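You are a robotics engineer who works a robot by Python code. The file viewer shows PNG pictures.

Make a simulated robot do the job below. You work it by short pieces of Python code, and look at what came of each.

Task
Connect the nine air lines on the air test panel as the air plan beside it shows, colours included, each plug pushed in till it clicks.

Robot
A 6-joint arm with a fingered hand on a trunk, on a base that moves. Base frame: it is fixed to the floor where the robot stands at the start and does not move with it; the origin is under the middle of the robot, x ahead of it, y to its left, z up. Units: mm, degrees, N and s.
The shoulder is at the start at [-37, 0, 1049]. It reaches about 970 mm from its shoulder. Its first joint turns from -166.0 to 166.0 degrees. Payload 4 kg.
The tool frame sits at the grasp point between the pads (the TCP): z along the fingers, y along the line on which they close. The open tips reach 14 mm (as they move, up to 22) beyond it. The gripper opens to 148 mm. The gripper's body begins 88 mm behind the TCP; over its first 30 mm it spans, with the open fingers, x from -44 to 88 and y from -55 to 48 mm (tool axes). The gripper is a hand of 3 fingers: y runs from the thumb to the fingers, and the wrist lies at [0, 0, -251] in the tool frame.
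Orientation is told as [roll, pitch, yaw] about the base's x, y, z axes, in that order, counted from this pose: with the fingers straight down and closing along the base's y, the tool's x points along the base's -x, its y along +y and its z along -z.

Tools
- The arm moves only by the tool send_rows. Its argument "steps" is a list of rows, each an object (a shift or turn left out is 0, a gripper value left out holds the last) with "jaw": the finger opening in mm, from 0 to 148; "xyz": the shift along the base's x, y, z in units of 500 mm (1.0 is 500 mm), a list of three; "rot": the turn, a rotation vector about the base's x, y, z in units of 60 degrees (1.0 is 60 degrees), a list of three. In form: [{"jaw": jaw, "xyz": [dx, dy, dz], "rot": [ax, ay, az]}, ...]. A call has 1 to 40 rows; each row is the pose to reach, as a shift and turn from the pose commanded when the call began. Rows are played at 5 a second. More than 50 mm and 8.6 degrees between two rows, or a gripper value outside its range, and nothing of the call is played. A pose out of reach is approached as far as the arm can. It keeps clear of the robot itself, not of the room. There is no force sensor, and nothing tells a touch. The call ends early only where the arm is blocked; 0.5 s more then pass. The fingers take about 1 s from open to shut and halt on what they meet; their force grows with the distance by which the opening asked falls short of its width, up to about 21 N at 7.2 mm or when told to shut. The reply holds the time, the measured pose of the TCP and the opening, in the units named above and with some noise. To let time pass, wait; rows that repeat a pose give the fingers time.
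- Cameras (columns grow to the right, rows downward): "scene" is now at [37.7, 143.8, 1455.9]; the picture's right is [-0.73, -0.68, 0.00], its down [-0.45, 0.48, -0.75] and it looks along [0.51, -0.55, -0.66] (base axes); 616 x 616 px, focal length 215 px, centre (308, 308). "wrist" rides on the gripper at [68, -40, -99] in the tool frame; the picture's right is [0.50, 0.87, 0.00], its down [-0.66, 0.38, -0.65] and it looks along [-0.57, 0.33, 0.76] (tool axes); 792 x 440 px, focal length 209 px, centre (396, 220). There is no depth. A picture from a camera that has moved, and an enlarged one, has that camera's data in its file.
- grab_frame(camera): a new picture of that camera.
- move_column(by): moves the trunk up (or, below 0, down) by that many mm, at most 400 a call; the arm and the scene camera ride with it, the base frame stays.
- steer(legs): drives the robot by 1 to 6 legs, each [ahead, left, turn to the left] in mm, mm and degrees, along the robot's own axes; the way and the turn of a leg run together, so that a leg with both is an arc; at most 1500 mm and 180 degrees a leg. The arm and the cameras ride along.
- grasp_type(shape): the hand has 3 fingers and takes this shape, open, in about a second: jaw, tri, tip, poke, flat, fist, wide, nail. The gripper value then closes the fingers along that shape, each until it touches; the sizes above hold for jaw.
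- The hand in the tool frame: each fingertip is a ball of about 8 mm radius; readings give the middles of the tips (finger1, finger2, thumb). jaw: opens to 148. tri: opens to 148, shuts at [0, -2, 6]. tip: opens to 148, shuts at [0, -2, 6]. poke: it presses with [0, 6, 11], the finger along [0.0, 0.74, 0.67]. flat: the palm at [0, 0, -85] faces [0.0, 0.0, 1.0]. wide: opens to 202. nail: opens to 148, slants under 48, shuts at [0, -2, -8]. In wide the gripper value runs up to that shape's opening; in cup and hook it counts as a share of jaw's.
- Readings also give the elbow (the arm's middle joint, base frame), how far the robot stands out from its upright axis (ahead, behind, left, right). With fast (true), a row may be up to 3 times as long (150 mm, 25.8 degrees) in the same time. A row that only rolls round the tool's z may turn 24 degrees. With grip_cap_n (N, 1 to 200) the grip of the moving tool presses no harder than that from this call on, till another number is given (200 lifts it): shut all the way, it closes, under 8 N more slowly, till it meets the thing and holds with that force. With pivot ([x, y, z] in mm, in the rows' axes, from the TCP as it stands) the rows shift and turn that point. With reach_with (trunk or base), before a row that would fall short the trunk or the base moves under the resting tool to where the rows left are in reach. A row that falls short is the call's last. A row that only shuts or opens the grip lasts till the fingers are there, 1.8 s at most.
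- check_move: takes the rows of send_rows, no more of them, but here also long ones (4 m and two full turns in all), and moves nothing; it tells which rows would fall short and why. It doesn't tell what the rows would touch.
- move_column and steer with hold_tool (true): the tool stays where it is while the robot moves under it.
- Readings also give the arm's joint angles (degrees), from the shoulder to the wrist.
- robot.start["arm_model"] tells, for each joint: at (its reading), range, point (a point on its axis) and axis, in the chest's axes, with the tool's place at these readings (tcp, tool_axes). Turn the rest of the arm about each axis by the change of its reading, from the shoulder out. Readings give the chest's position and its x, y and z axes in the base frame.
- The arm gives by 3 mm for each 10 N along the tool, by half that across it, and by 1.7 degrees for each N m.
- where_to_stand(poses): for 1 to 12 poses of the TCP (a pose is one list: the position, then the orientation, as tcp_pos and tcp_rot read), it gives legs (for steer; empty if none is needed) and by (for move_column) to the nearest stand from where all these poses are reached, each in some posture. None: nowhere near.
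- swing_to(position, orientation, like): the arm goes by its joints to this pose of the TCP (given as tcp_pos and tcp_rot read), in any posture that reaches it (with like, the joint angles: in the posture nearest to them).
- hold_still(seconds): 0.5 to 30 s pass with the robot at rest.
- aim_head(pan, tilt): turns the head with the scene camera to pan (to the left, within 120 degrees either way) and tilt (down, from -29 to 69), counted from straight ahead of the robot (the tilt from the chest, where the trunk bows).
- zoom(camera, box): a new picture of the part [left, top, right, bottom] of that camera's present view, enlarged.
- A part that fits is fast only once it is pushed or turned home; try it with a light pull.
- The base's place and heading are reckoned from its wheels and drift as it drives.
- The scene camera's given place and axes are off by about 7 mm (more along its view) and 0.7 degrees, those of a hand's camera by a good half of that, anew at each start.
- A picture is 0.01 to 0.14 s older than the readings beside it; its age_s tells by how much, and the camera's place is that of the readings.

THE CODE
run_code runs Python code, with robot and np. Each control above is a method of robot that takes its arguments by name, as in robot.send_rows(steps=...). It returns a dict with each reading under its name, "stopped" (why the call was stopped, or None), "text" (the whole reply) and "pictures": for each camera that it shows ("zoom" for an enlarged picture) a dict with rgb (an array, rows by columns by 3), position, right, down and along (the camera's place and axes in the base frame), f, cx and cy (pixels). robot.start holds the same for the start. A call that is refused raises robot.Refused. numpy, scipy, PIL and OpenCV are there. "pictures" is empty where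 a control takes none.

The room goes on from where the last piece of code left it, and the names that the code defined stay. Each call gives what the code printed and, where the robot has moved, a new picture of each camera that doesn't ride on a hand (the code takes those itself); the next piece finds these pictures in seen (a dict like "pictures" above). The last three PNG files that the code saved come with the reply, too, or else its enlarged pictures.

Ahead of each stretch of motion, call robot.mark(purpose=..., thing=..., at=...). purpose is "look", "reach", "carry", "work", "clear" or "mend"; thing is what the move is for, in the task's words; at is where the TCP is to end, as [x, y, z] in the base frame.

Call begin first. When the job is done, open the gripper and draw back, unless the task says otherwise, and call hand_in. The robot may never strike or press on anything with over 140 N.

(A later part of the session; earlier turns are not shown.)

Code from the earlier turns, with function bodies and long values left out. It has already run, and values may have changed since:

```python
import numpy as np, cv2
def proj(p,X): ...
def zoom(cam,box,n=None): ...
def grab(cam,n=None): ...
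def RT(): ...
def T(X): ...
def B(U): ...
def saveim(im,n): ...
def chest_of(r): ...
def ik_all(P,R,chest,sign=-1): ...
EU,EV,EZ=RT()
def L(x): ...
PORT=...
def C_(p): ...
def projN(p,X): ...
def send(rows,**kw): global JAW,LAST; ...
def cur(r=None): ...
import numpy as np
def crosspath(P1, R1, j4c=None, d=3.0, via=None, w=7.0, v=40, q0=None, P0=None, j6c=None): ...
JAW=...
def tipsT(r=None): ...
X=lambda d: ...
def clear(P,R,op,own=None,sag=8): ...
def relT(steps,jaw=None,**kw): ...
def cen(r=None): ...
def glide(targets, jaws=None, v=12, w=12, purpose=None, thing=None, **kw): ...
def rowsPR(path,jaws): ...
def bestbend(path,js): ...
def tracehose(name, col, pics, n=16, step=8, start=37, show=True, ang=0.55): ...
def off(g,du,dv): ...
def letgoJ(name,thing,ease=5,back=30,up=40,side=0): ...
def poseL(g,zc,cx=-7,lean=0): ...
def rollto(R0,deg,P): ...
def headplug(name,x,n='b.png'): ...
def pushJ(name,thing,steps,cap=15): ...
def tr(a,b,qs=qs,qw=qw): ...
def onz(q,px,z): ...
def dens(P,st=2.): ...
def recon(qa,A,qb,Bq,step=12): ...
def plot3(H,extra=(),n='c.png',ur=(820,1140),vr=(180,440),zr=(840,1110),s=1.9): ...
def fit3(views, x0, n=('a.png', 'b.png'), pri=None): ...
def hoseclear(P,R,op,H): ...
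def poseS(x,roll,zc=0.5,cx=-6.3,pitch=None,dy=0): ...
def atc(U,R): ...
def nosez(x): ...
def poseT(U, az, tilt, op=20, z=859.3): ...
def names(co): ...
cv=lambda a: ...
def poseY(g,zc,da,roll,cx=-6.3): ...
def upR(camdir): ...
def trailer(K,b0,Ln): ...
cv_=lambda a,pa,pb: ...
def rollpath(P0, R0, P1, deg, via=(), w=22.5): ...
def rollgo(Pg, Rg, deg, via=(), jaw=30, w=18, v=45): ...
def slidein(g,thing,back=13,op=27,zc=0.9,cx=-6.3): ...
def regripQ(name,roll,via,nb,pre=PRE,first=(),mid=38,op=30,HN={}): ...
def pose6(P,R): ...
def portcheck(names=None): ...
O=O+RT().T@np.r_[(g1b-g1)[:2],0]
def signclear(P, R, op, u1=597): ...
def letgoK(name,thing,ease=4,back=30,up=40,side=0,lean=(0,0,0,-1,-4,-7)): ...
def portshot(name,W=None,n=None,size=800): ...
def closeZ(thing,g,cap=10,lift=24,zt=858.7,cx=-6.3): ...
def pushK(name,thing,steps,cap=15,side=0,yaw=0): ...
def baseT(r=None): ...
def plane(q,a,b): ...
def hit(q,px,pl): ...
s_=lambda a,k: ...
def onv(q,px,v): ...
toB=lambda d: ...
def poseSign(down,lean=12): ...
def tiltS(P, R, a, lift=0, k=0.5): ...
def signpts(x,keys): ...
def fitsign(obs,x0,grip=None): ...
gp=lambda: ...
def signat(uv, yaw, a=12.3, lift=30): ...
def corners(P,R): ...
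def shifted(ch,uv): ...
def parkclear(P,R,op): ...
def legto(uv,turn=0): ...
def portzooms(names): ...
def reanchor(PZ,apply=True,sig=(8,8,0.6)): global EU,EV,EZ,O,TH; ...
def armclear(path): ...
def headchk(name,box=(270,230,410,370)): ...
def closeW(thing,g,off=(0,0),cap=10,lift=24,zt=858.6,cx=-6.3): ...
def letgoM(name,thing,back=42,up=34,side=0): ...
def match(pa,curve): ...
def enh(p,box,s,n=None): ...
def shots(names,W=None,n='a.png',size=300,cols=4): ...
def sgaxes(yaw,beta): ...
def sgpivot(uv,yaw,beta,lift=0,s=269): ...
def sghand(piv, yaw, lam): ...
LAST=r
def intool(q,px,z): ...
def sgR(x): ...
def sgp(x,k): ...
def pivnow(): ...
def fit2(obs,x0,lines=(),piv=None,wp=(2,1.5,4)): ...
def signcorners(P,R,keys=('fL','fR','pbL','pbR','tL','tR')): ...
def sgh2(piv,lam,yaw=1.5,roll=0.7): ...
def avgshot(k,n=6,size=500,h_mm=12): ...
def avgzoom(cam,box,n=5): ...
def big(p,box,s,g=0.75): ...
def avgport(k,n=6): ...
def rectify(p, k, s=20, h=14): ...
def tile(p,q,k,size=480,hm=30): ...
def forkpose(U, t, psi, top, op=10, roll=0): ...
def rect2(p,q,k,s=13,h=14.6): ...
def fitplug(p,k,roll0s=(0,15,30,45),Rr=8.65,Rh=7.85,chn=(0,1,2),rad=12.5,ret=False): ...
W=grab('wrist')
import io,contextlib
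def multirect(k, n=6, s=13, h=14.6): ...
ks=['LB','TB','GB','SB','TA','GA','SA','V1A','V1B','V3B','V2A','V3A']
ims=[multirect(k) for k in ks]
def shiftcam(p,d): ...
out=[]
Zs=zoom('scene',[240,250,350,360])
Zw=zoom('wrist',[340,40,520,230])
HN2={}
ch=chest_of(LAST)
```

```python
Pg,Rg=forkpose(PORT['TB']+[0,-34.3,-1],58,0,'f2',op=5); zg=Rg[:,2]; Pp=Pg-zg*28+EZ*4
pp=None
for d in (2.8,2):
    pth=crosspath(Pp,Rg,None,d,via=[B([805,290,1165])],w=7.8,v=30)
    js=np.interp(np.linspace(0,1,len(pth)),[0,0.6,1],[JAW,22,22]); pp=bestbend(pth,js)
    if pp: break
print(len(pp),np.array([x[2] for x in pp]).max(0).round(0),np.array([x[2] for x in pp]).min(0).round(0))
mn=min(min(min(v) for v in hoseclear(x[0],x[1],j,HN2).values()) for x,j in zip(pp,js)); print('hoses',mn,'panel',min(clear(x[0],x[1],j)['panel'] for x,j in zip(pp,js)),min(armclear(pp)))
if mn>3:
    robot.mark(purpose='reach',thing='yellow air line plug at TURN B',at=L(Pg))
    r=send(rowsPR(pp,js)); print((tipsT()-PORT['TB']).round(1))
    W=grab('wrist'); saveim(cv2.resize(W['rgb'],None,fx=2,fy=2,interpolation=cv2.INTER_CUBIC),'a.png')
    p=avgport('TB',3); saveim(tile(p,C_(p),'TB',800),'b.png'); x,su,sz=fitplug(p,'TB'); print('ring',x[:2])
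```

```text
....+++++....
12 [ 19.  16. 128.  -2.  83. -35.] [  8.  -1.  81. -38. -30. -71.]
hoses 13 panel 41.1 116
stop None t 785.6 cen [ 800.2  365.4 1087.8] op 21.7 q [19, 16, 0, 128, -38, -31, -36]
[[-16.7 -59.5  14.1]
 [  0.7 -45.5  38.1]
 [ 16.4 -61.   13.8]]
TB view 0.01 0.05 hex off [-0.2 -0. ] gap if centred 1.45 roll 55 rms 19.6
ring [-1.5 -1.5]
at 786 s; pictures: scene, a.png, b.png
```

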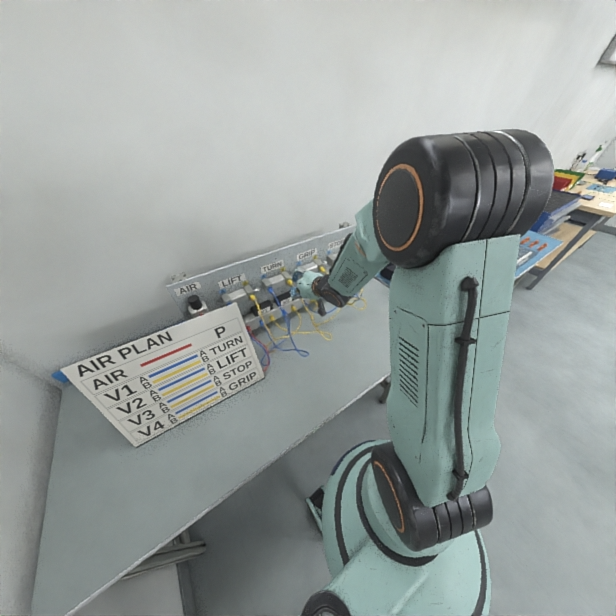

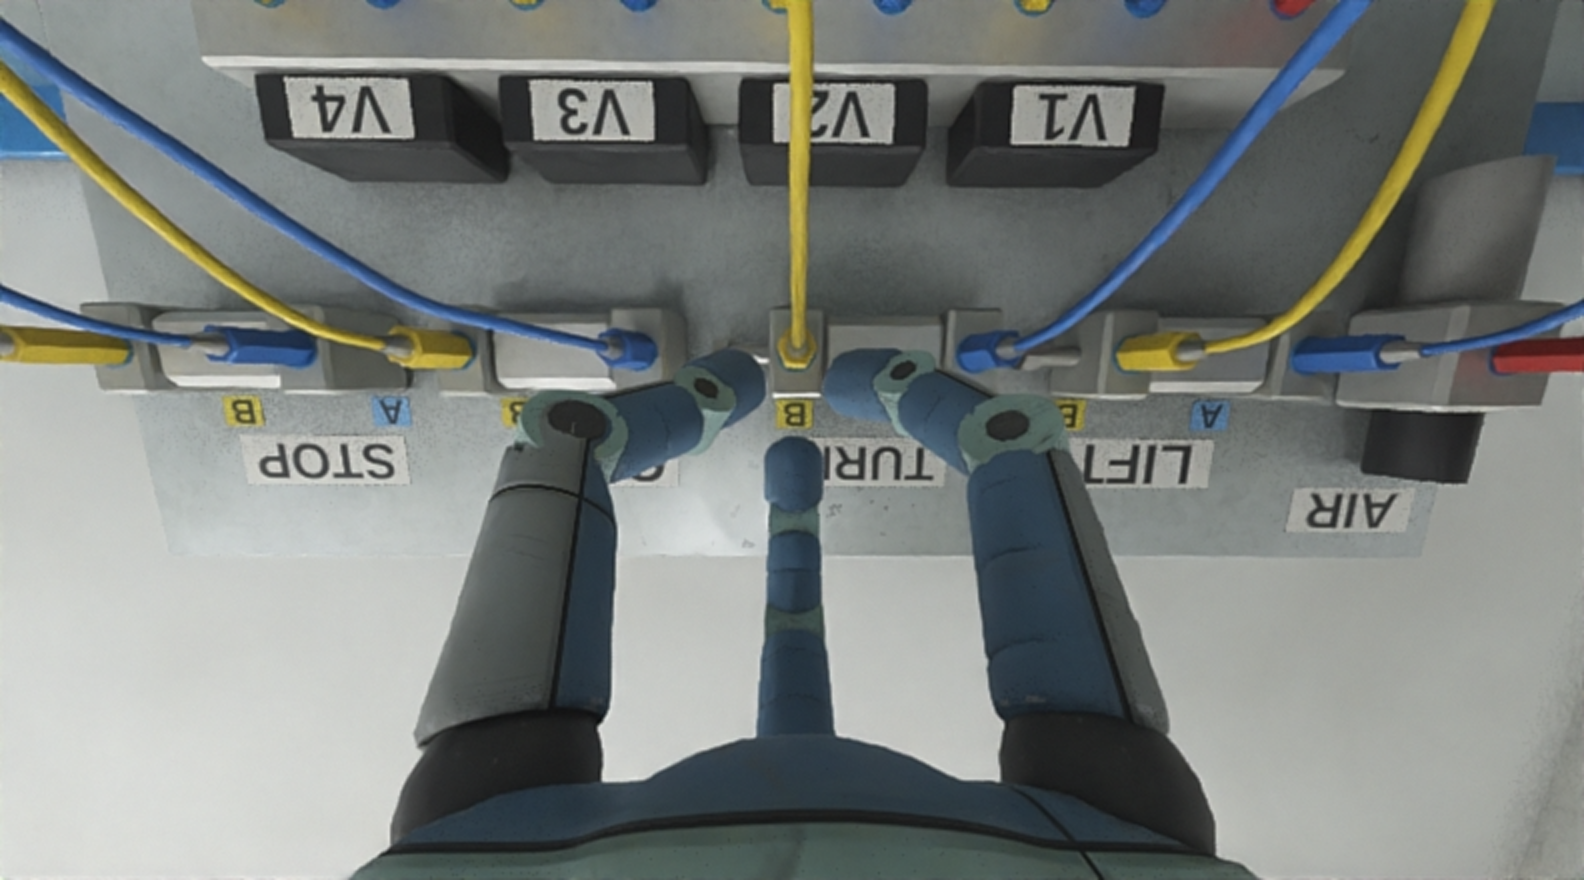

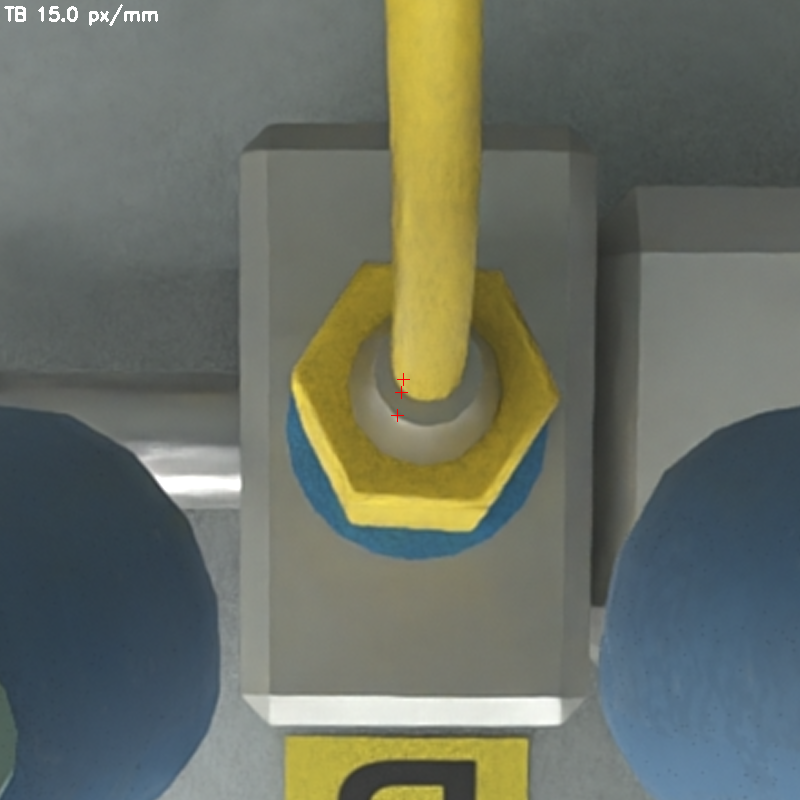

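```python
Pg,Rg=forkpose(PORT['TB']+[-1.2,-34.3,0.5],58,0,'f2',op=5)
path,jj=glide([(Pg,Rg)],jaws=[20],v=12,w=4,dry=True)
r=send(rowsPR(path+[path[-1]]*2,np.r_[jj,0,0]),grip_cap_n=200); print(r['fingertips']); tp=tipsT()-PORT['TB']; print(tp.round(1))
if tp[[0,2],1].max()<-30.5 and abs(tp[[0,2],0].mean()+1.2)<2.5:
    c0=cen(); robot.mark(purpose='work',thing='yellow air line plug at TURN B',at=L(cur()[0]+EV*2))
    relT([(0,a,b) for a,b in ((2,0.5),(5,1.5),(8,2),(10.5,2),(11,2),(11,2))],0); m=cen()-c0
    print('moved',m.round(1),'lag',round(11-m[1],1),LAST['fingertips'],LAST['opening']); print((tipsT()-PORT['TB']).round(1))
W=grab('wrist'); p=portshot('TB',W); saveim(tile(p,C_(p),'TB',800),'b.png')
```

```text
stop None t 788.0 cen [ 799.6  388.7 1070.3] op 2.3 q [17, 20, 0, 124, -36, -30, -37]
[[8.1, 5.6, 6.2], [-5.7, 4.4, 5.4], [-0.2, -8.2, 5.1]]
[[ -9.5 -34.4   0.5]
 [ -1.5 -29.   10.5]
 [  6.6 -35.1   1.3]]
stop None t 789.2 cen [ 797.6  391.9 1074.6] op 2.3 q [17, 20, 0, 122, -37, -28, -35]
moved [-1.9  3.2  4.3] lag 7.8 [[8.8, 3.6, 4.4], [-4.8, 4.4, 4.9], [-0.2, -8.2, 5.1]] 2.3
[[-10.  -33.6   4.4]
 [ -3.9 -26.6  14.3]
 [  4.7 -31.9   5.5]]
at 789 s; pictures: scene, b.png
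```

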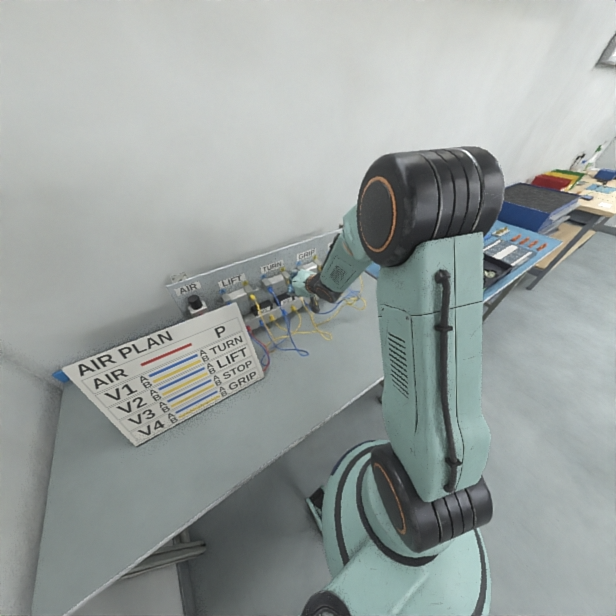

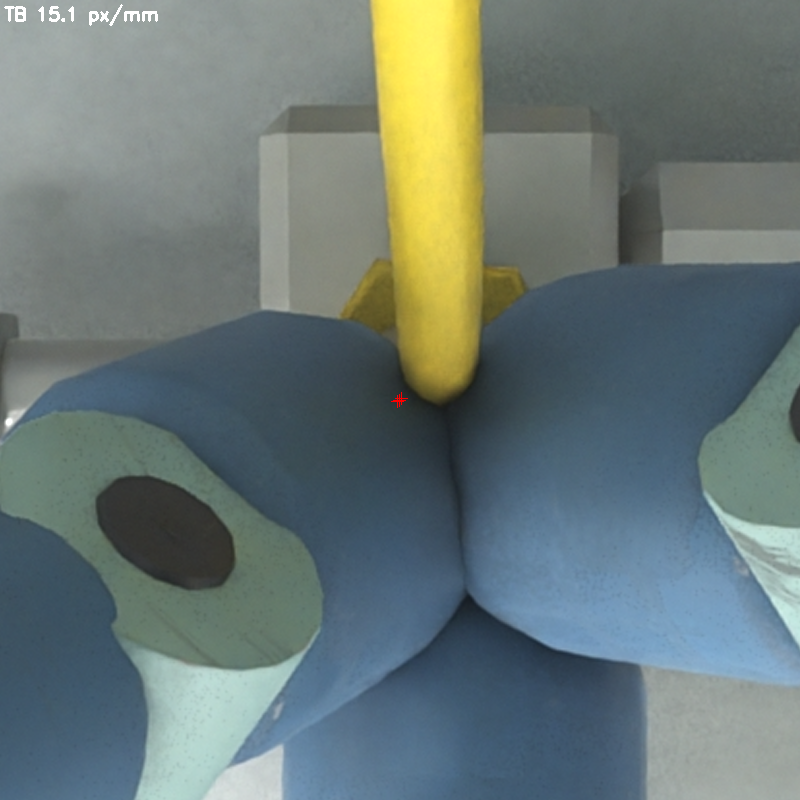

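```python
relT([(0.3,1.5,-0.5),(0.5,2.5,-1),(0.5,2.5,-1)],0); m=cen()-c0; print('moved',m.round(1),'lag',round(13.5-m[1],1))
Hend=sghand([815,285,1250],-122,0)
robot.mark(purpose='clear',thing='yellow air line plug at TURN B',at=L(Hend[0]))
lag=13.5-m[1]
rows=[dict(jaw=j,xyz=X(RT().T@np.array(d,float))) for j,d in ((0,(0,-4,0.5)),(0,(0,-(lag-3),1)),(16,(0,-(lag-1.5),1)),(22,(0,-(lag+0.5),1)),(22,(0,-(lag+4),3)))]
r=send(rows); print(r['fingertips']); print((tipsT()-PORT['TB']).round(1))
W=grab('wrist'); p=portshot('TB',W); saveim(tile(p,C_(p),'TB',800),'c.png')
pp=None
for d in (2.8,2):
    pth=crosspath(Hend[0],Hend[1],None,d,via=[Pg-zg*45+EZ*10,B([803,305,1160])],w=7.8,v=30)
    js=np.interp(np.linspace(0,1,len(pth)),[0,0.4,1],[JAW,JAW,100]); pp=bestbend(pth,js)
    if pp: break
mn=min(min(min(v) for v in hoseclear(x[0],x[1],j,HN2).values()) for x,j in zip(pp,js)); print('hoses',mn,'panel',min(clear(x[0],x[1],j)['panel'] for x,j in zip(pp,js)),min(armclear(pp)))
if mn>2:
    r=send(rowsPR(pp,js))
    W=grab('wrist'); saveim(cv2.resize(W['rgb'],None,fx=2,fy=2,interpolation=cv2.INTER_CUBIC),'b.png')
    Pz=shots(['TB','TA','GA','GB','LB','V1B','V1A','V2A','V2B','V3A','V3B','V4A'],W,size=380)
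```

```text
stop None t 789.9 cen [ 797.9  392.  1074.2] op 2.7 q [17, 20, 0, 122, -38, -28, -35]
moved [-1.6  3.3  3.9] lag 10.2
stop None t 791.4 cen [ 800.5  388.8 1074.4] op 23.5 q [18, 20, 0, 123, -37, -30, -36]
[[16.9, 9.9, 5.6], [-16.7, 9.1, 6.6], [-0.2, -18.3, 5.6]]
[[-16.6 -37.8   0.3]
 [  0.8 -21.6  24. ]
 [ 16.3 -37.3   0.8]]
....+++++....
hoses 6 panel 24.0 99
stop None t 794.8 cen [ 811.1  287.1 1251.9] op 99.6 q [15, 16, 0, 73, 1, 86, -75]
at 795 s; pictures: scene, c.png, b.png, a.png
```

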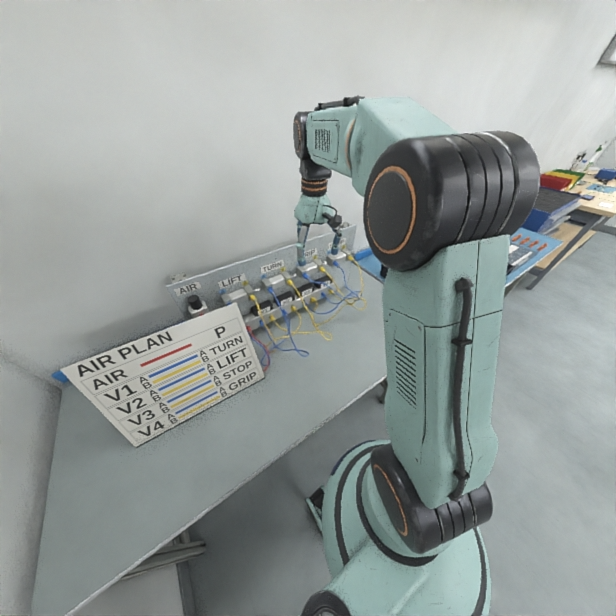

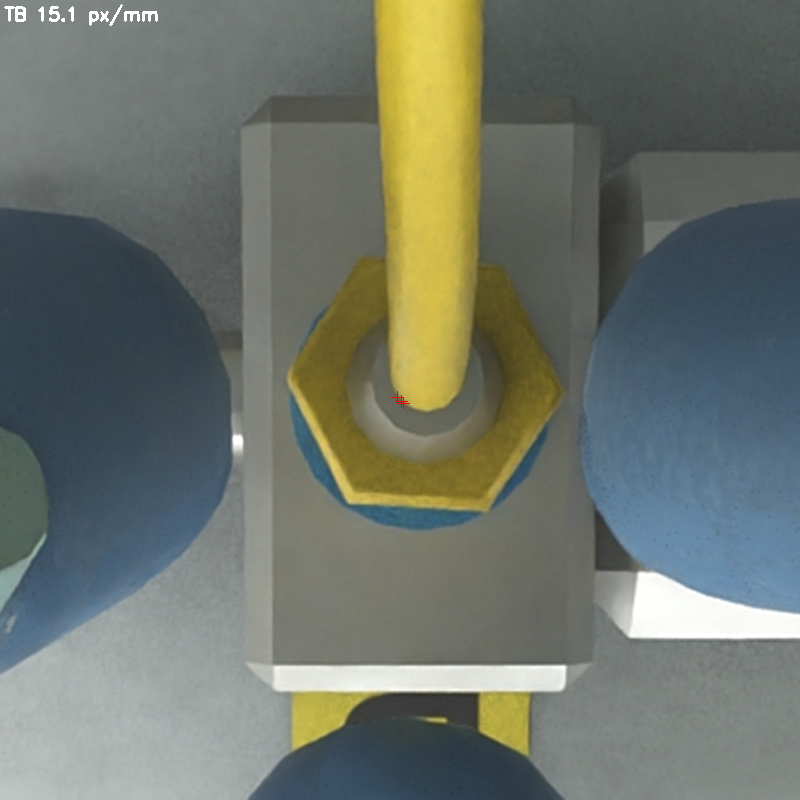

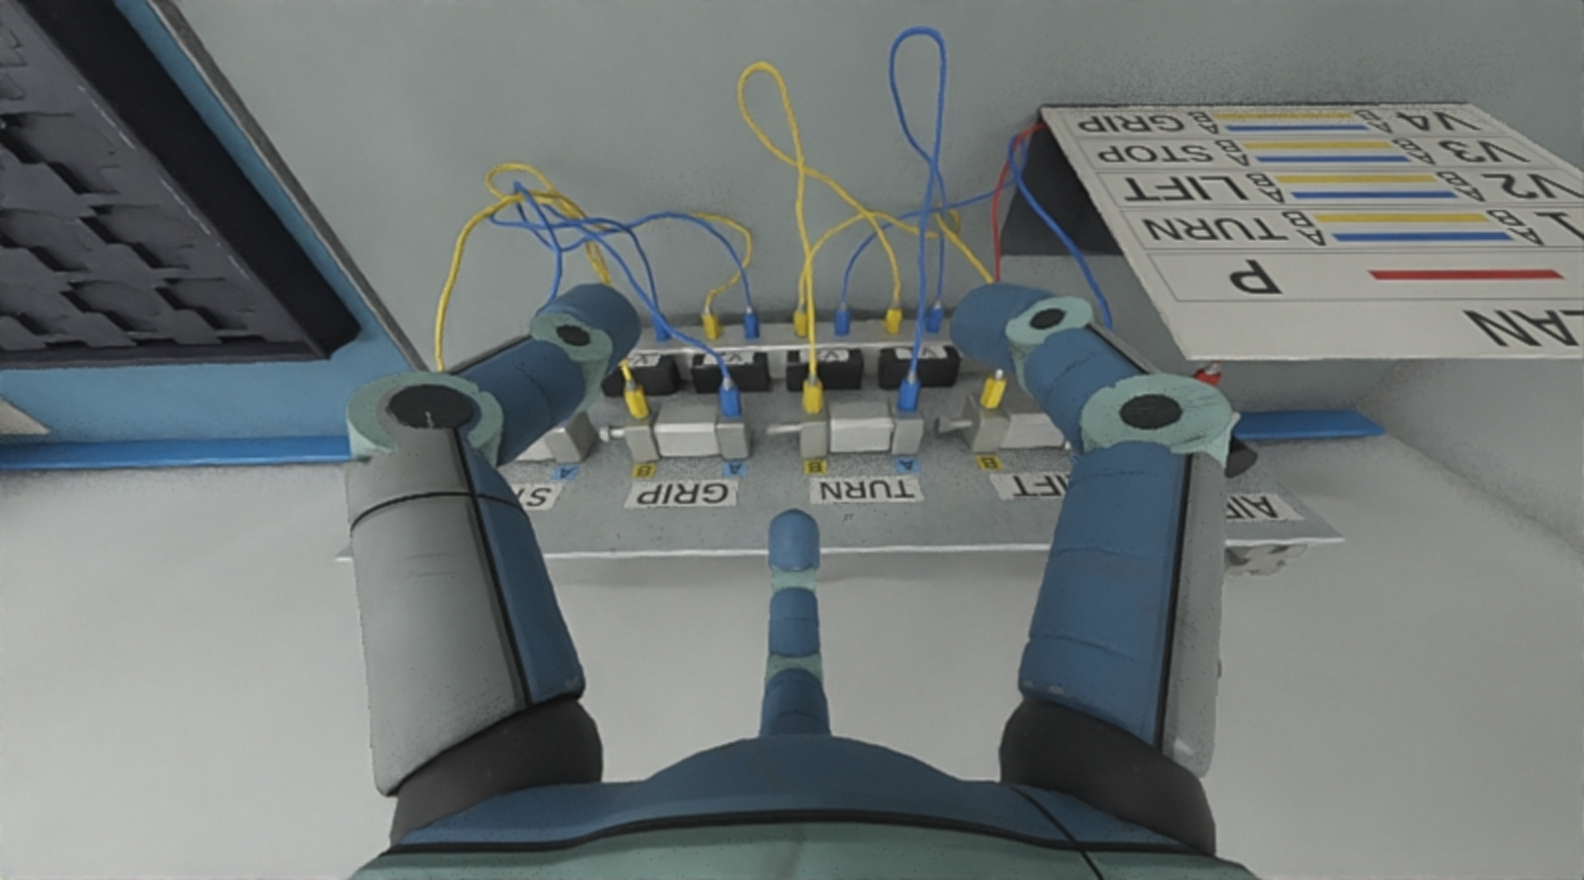

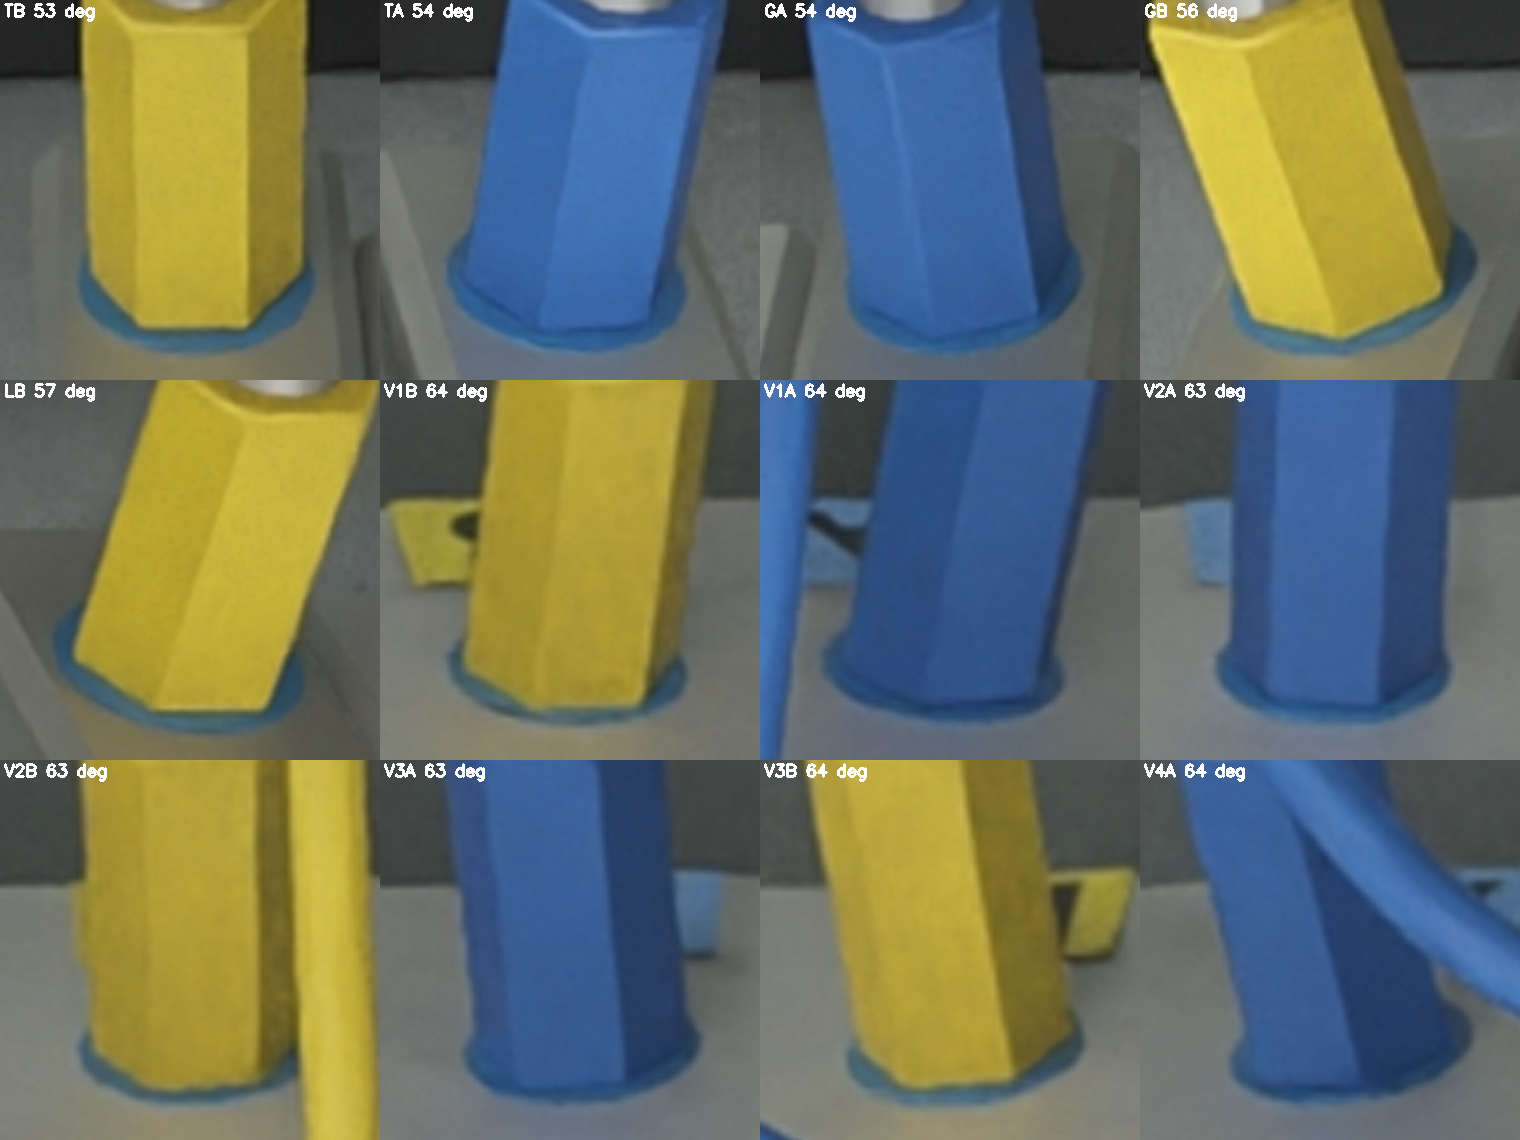

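```python
Z1=zoom('scene',[40,200,380,540]); saveim(cv2.resize(Z1['rgb'],None,fx=2,fy=2,interpolation=cv2.INTER_CUBIC),'a.png')
Z2=zoom('scene',[180,225,380,425]); saveim(cv2.resize(Z2['rgb'],None,fx=2,fy=2,interpolation=cv2.INTER_CUBIC),'b.png')
w=C_(shiftcam(W,[0,0,0])); print('sign foot corners',onz(w,(1042/2,104/2),852).round(0),onz(w,(1471/2,102/2),852).round(0))
print(LAST['opening'],cen())
```

```text
sign foot corners [576. 235. 852.] [174. 247. 852.]
99.6 [ 811.1  287.1 1251.9]
at 795 s; pictures: a.png, b.png
```

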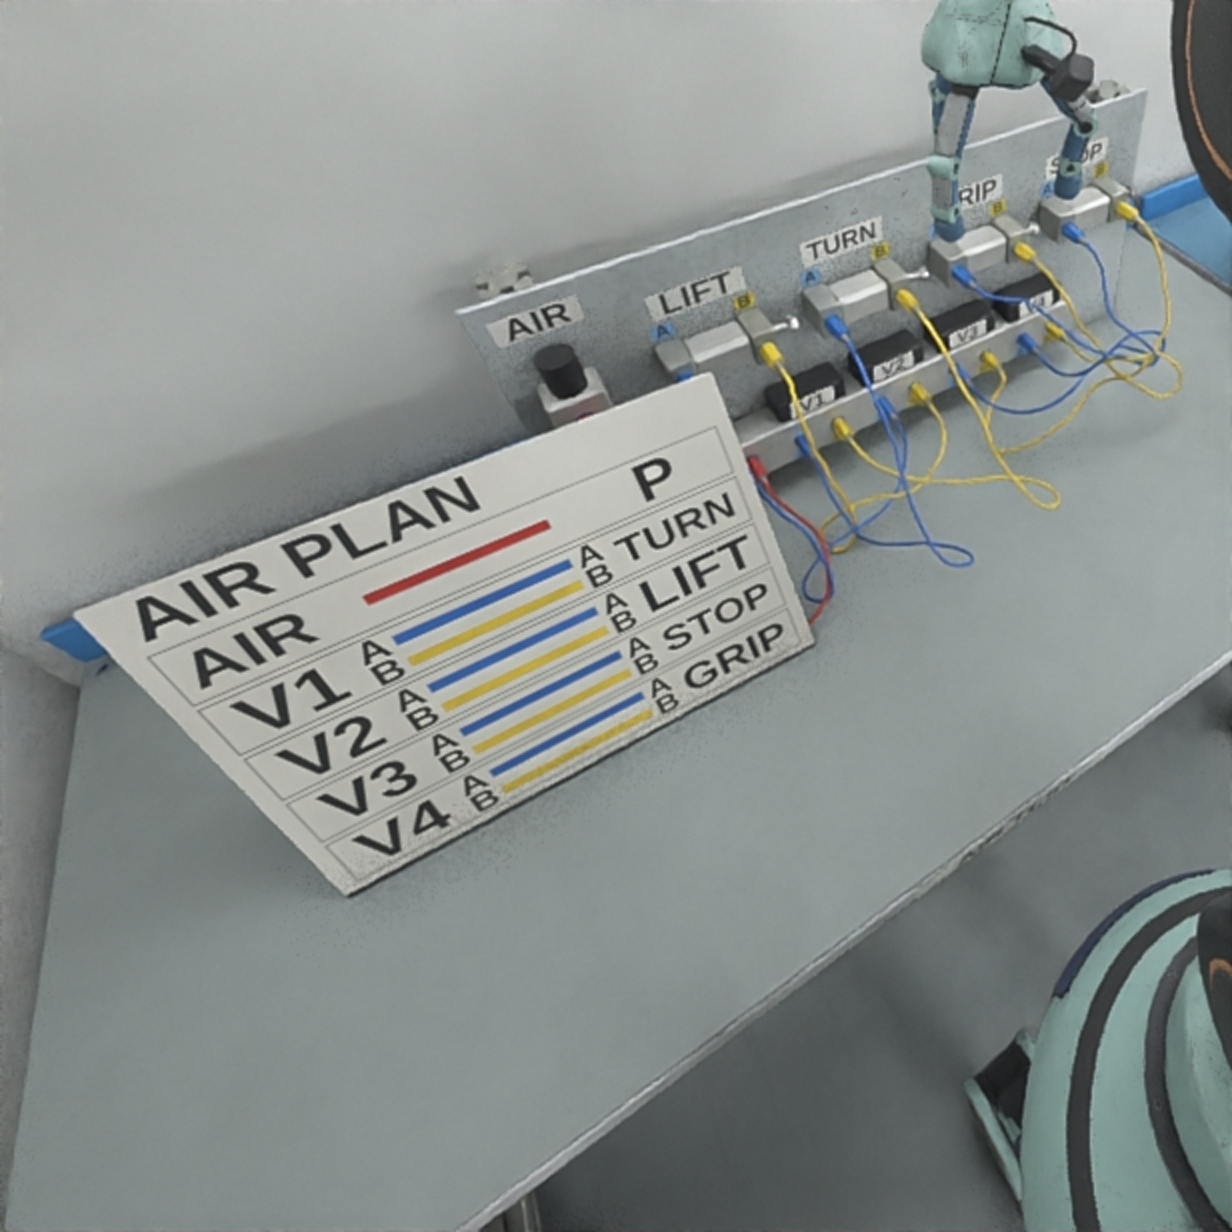

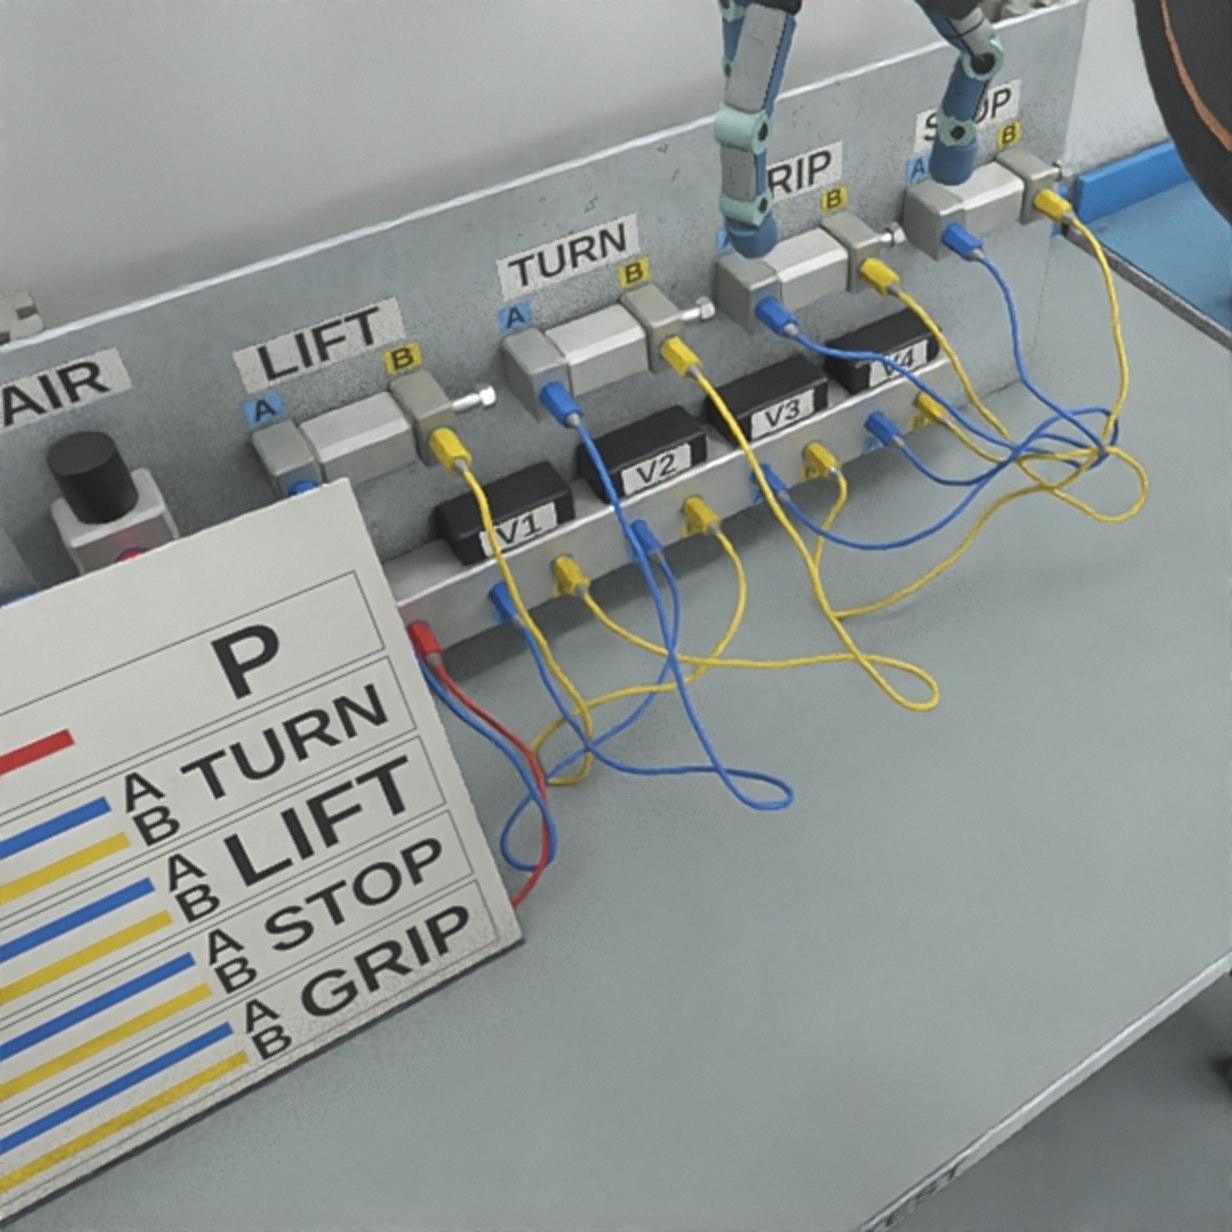

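Request:
hand_in()

```text
Handed in.
```

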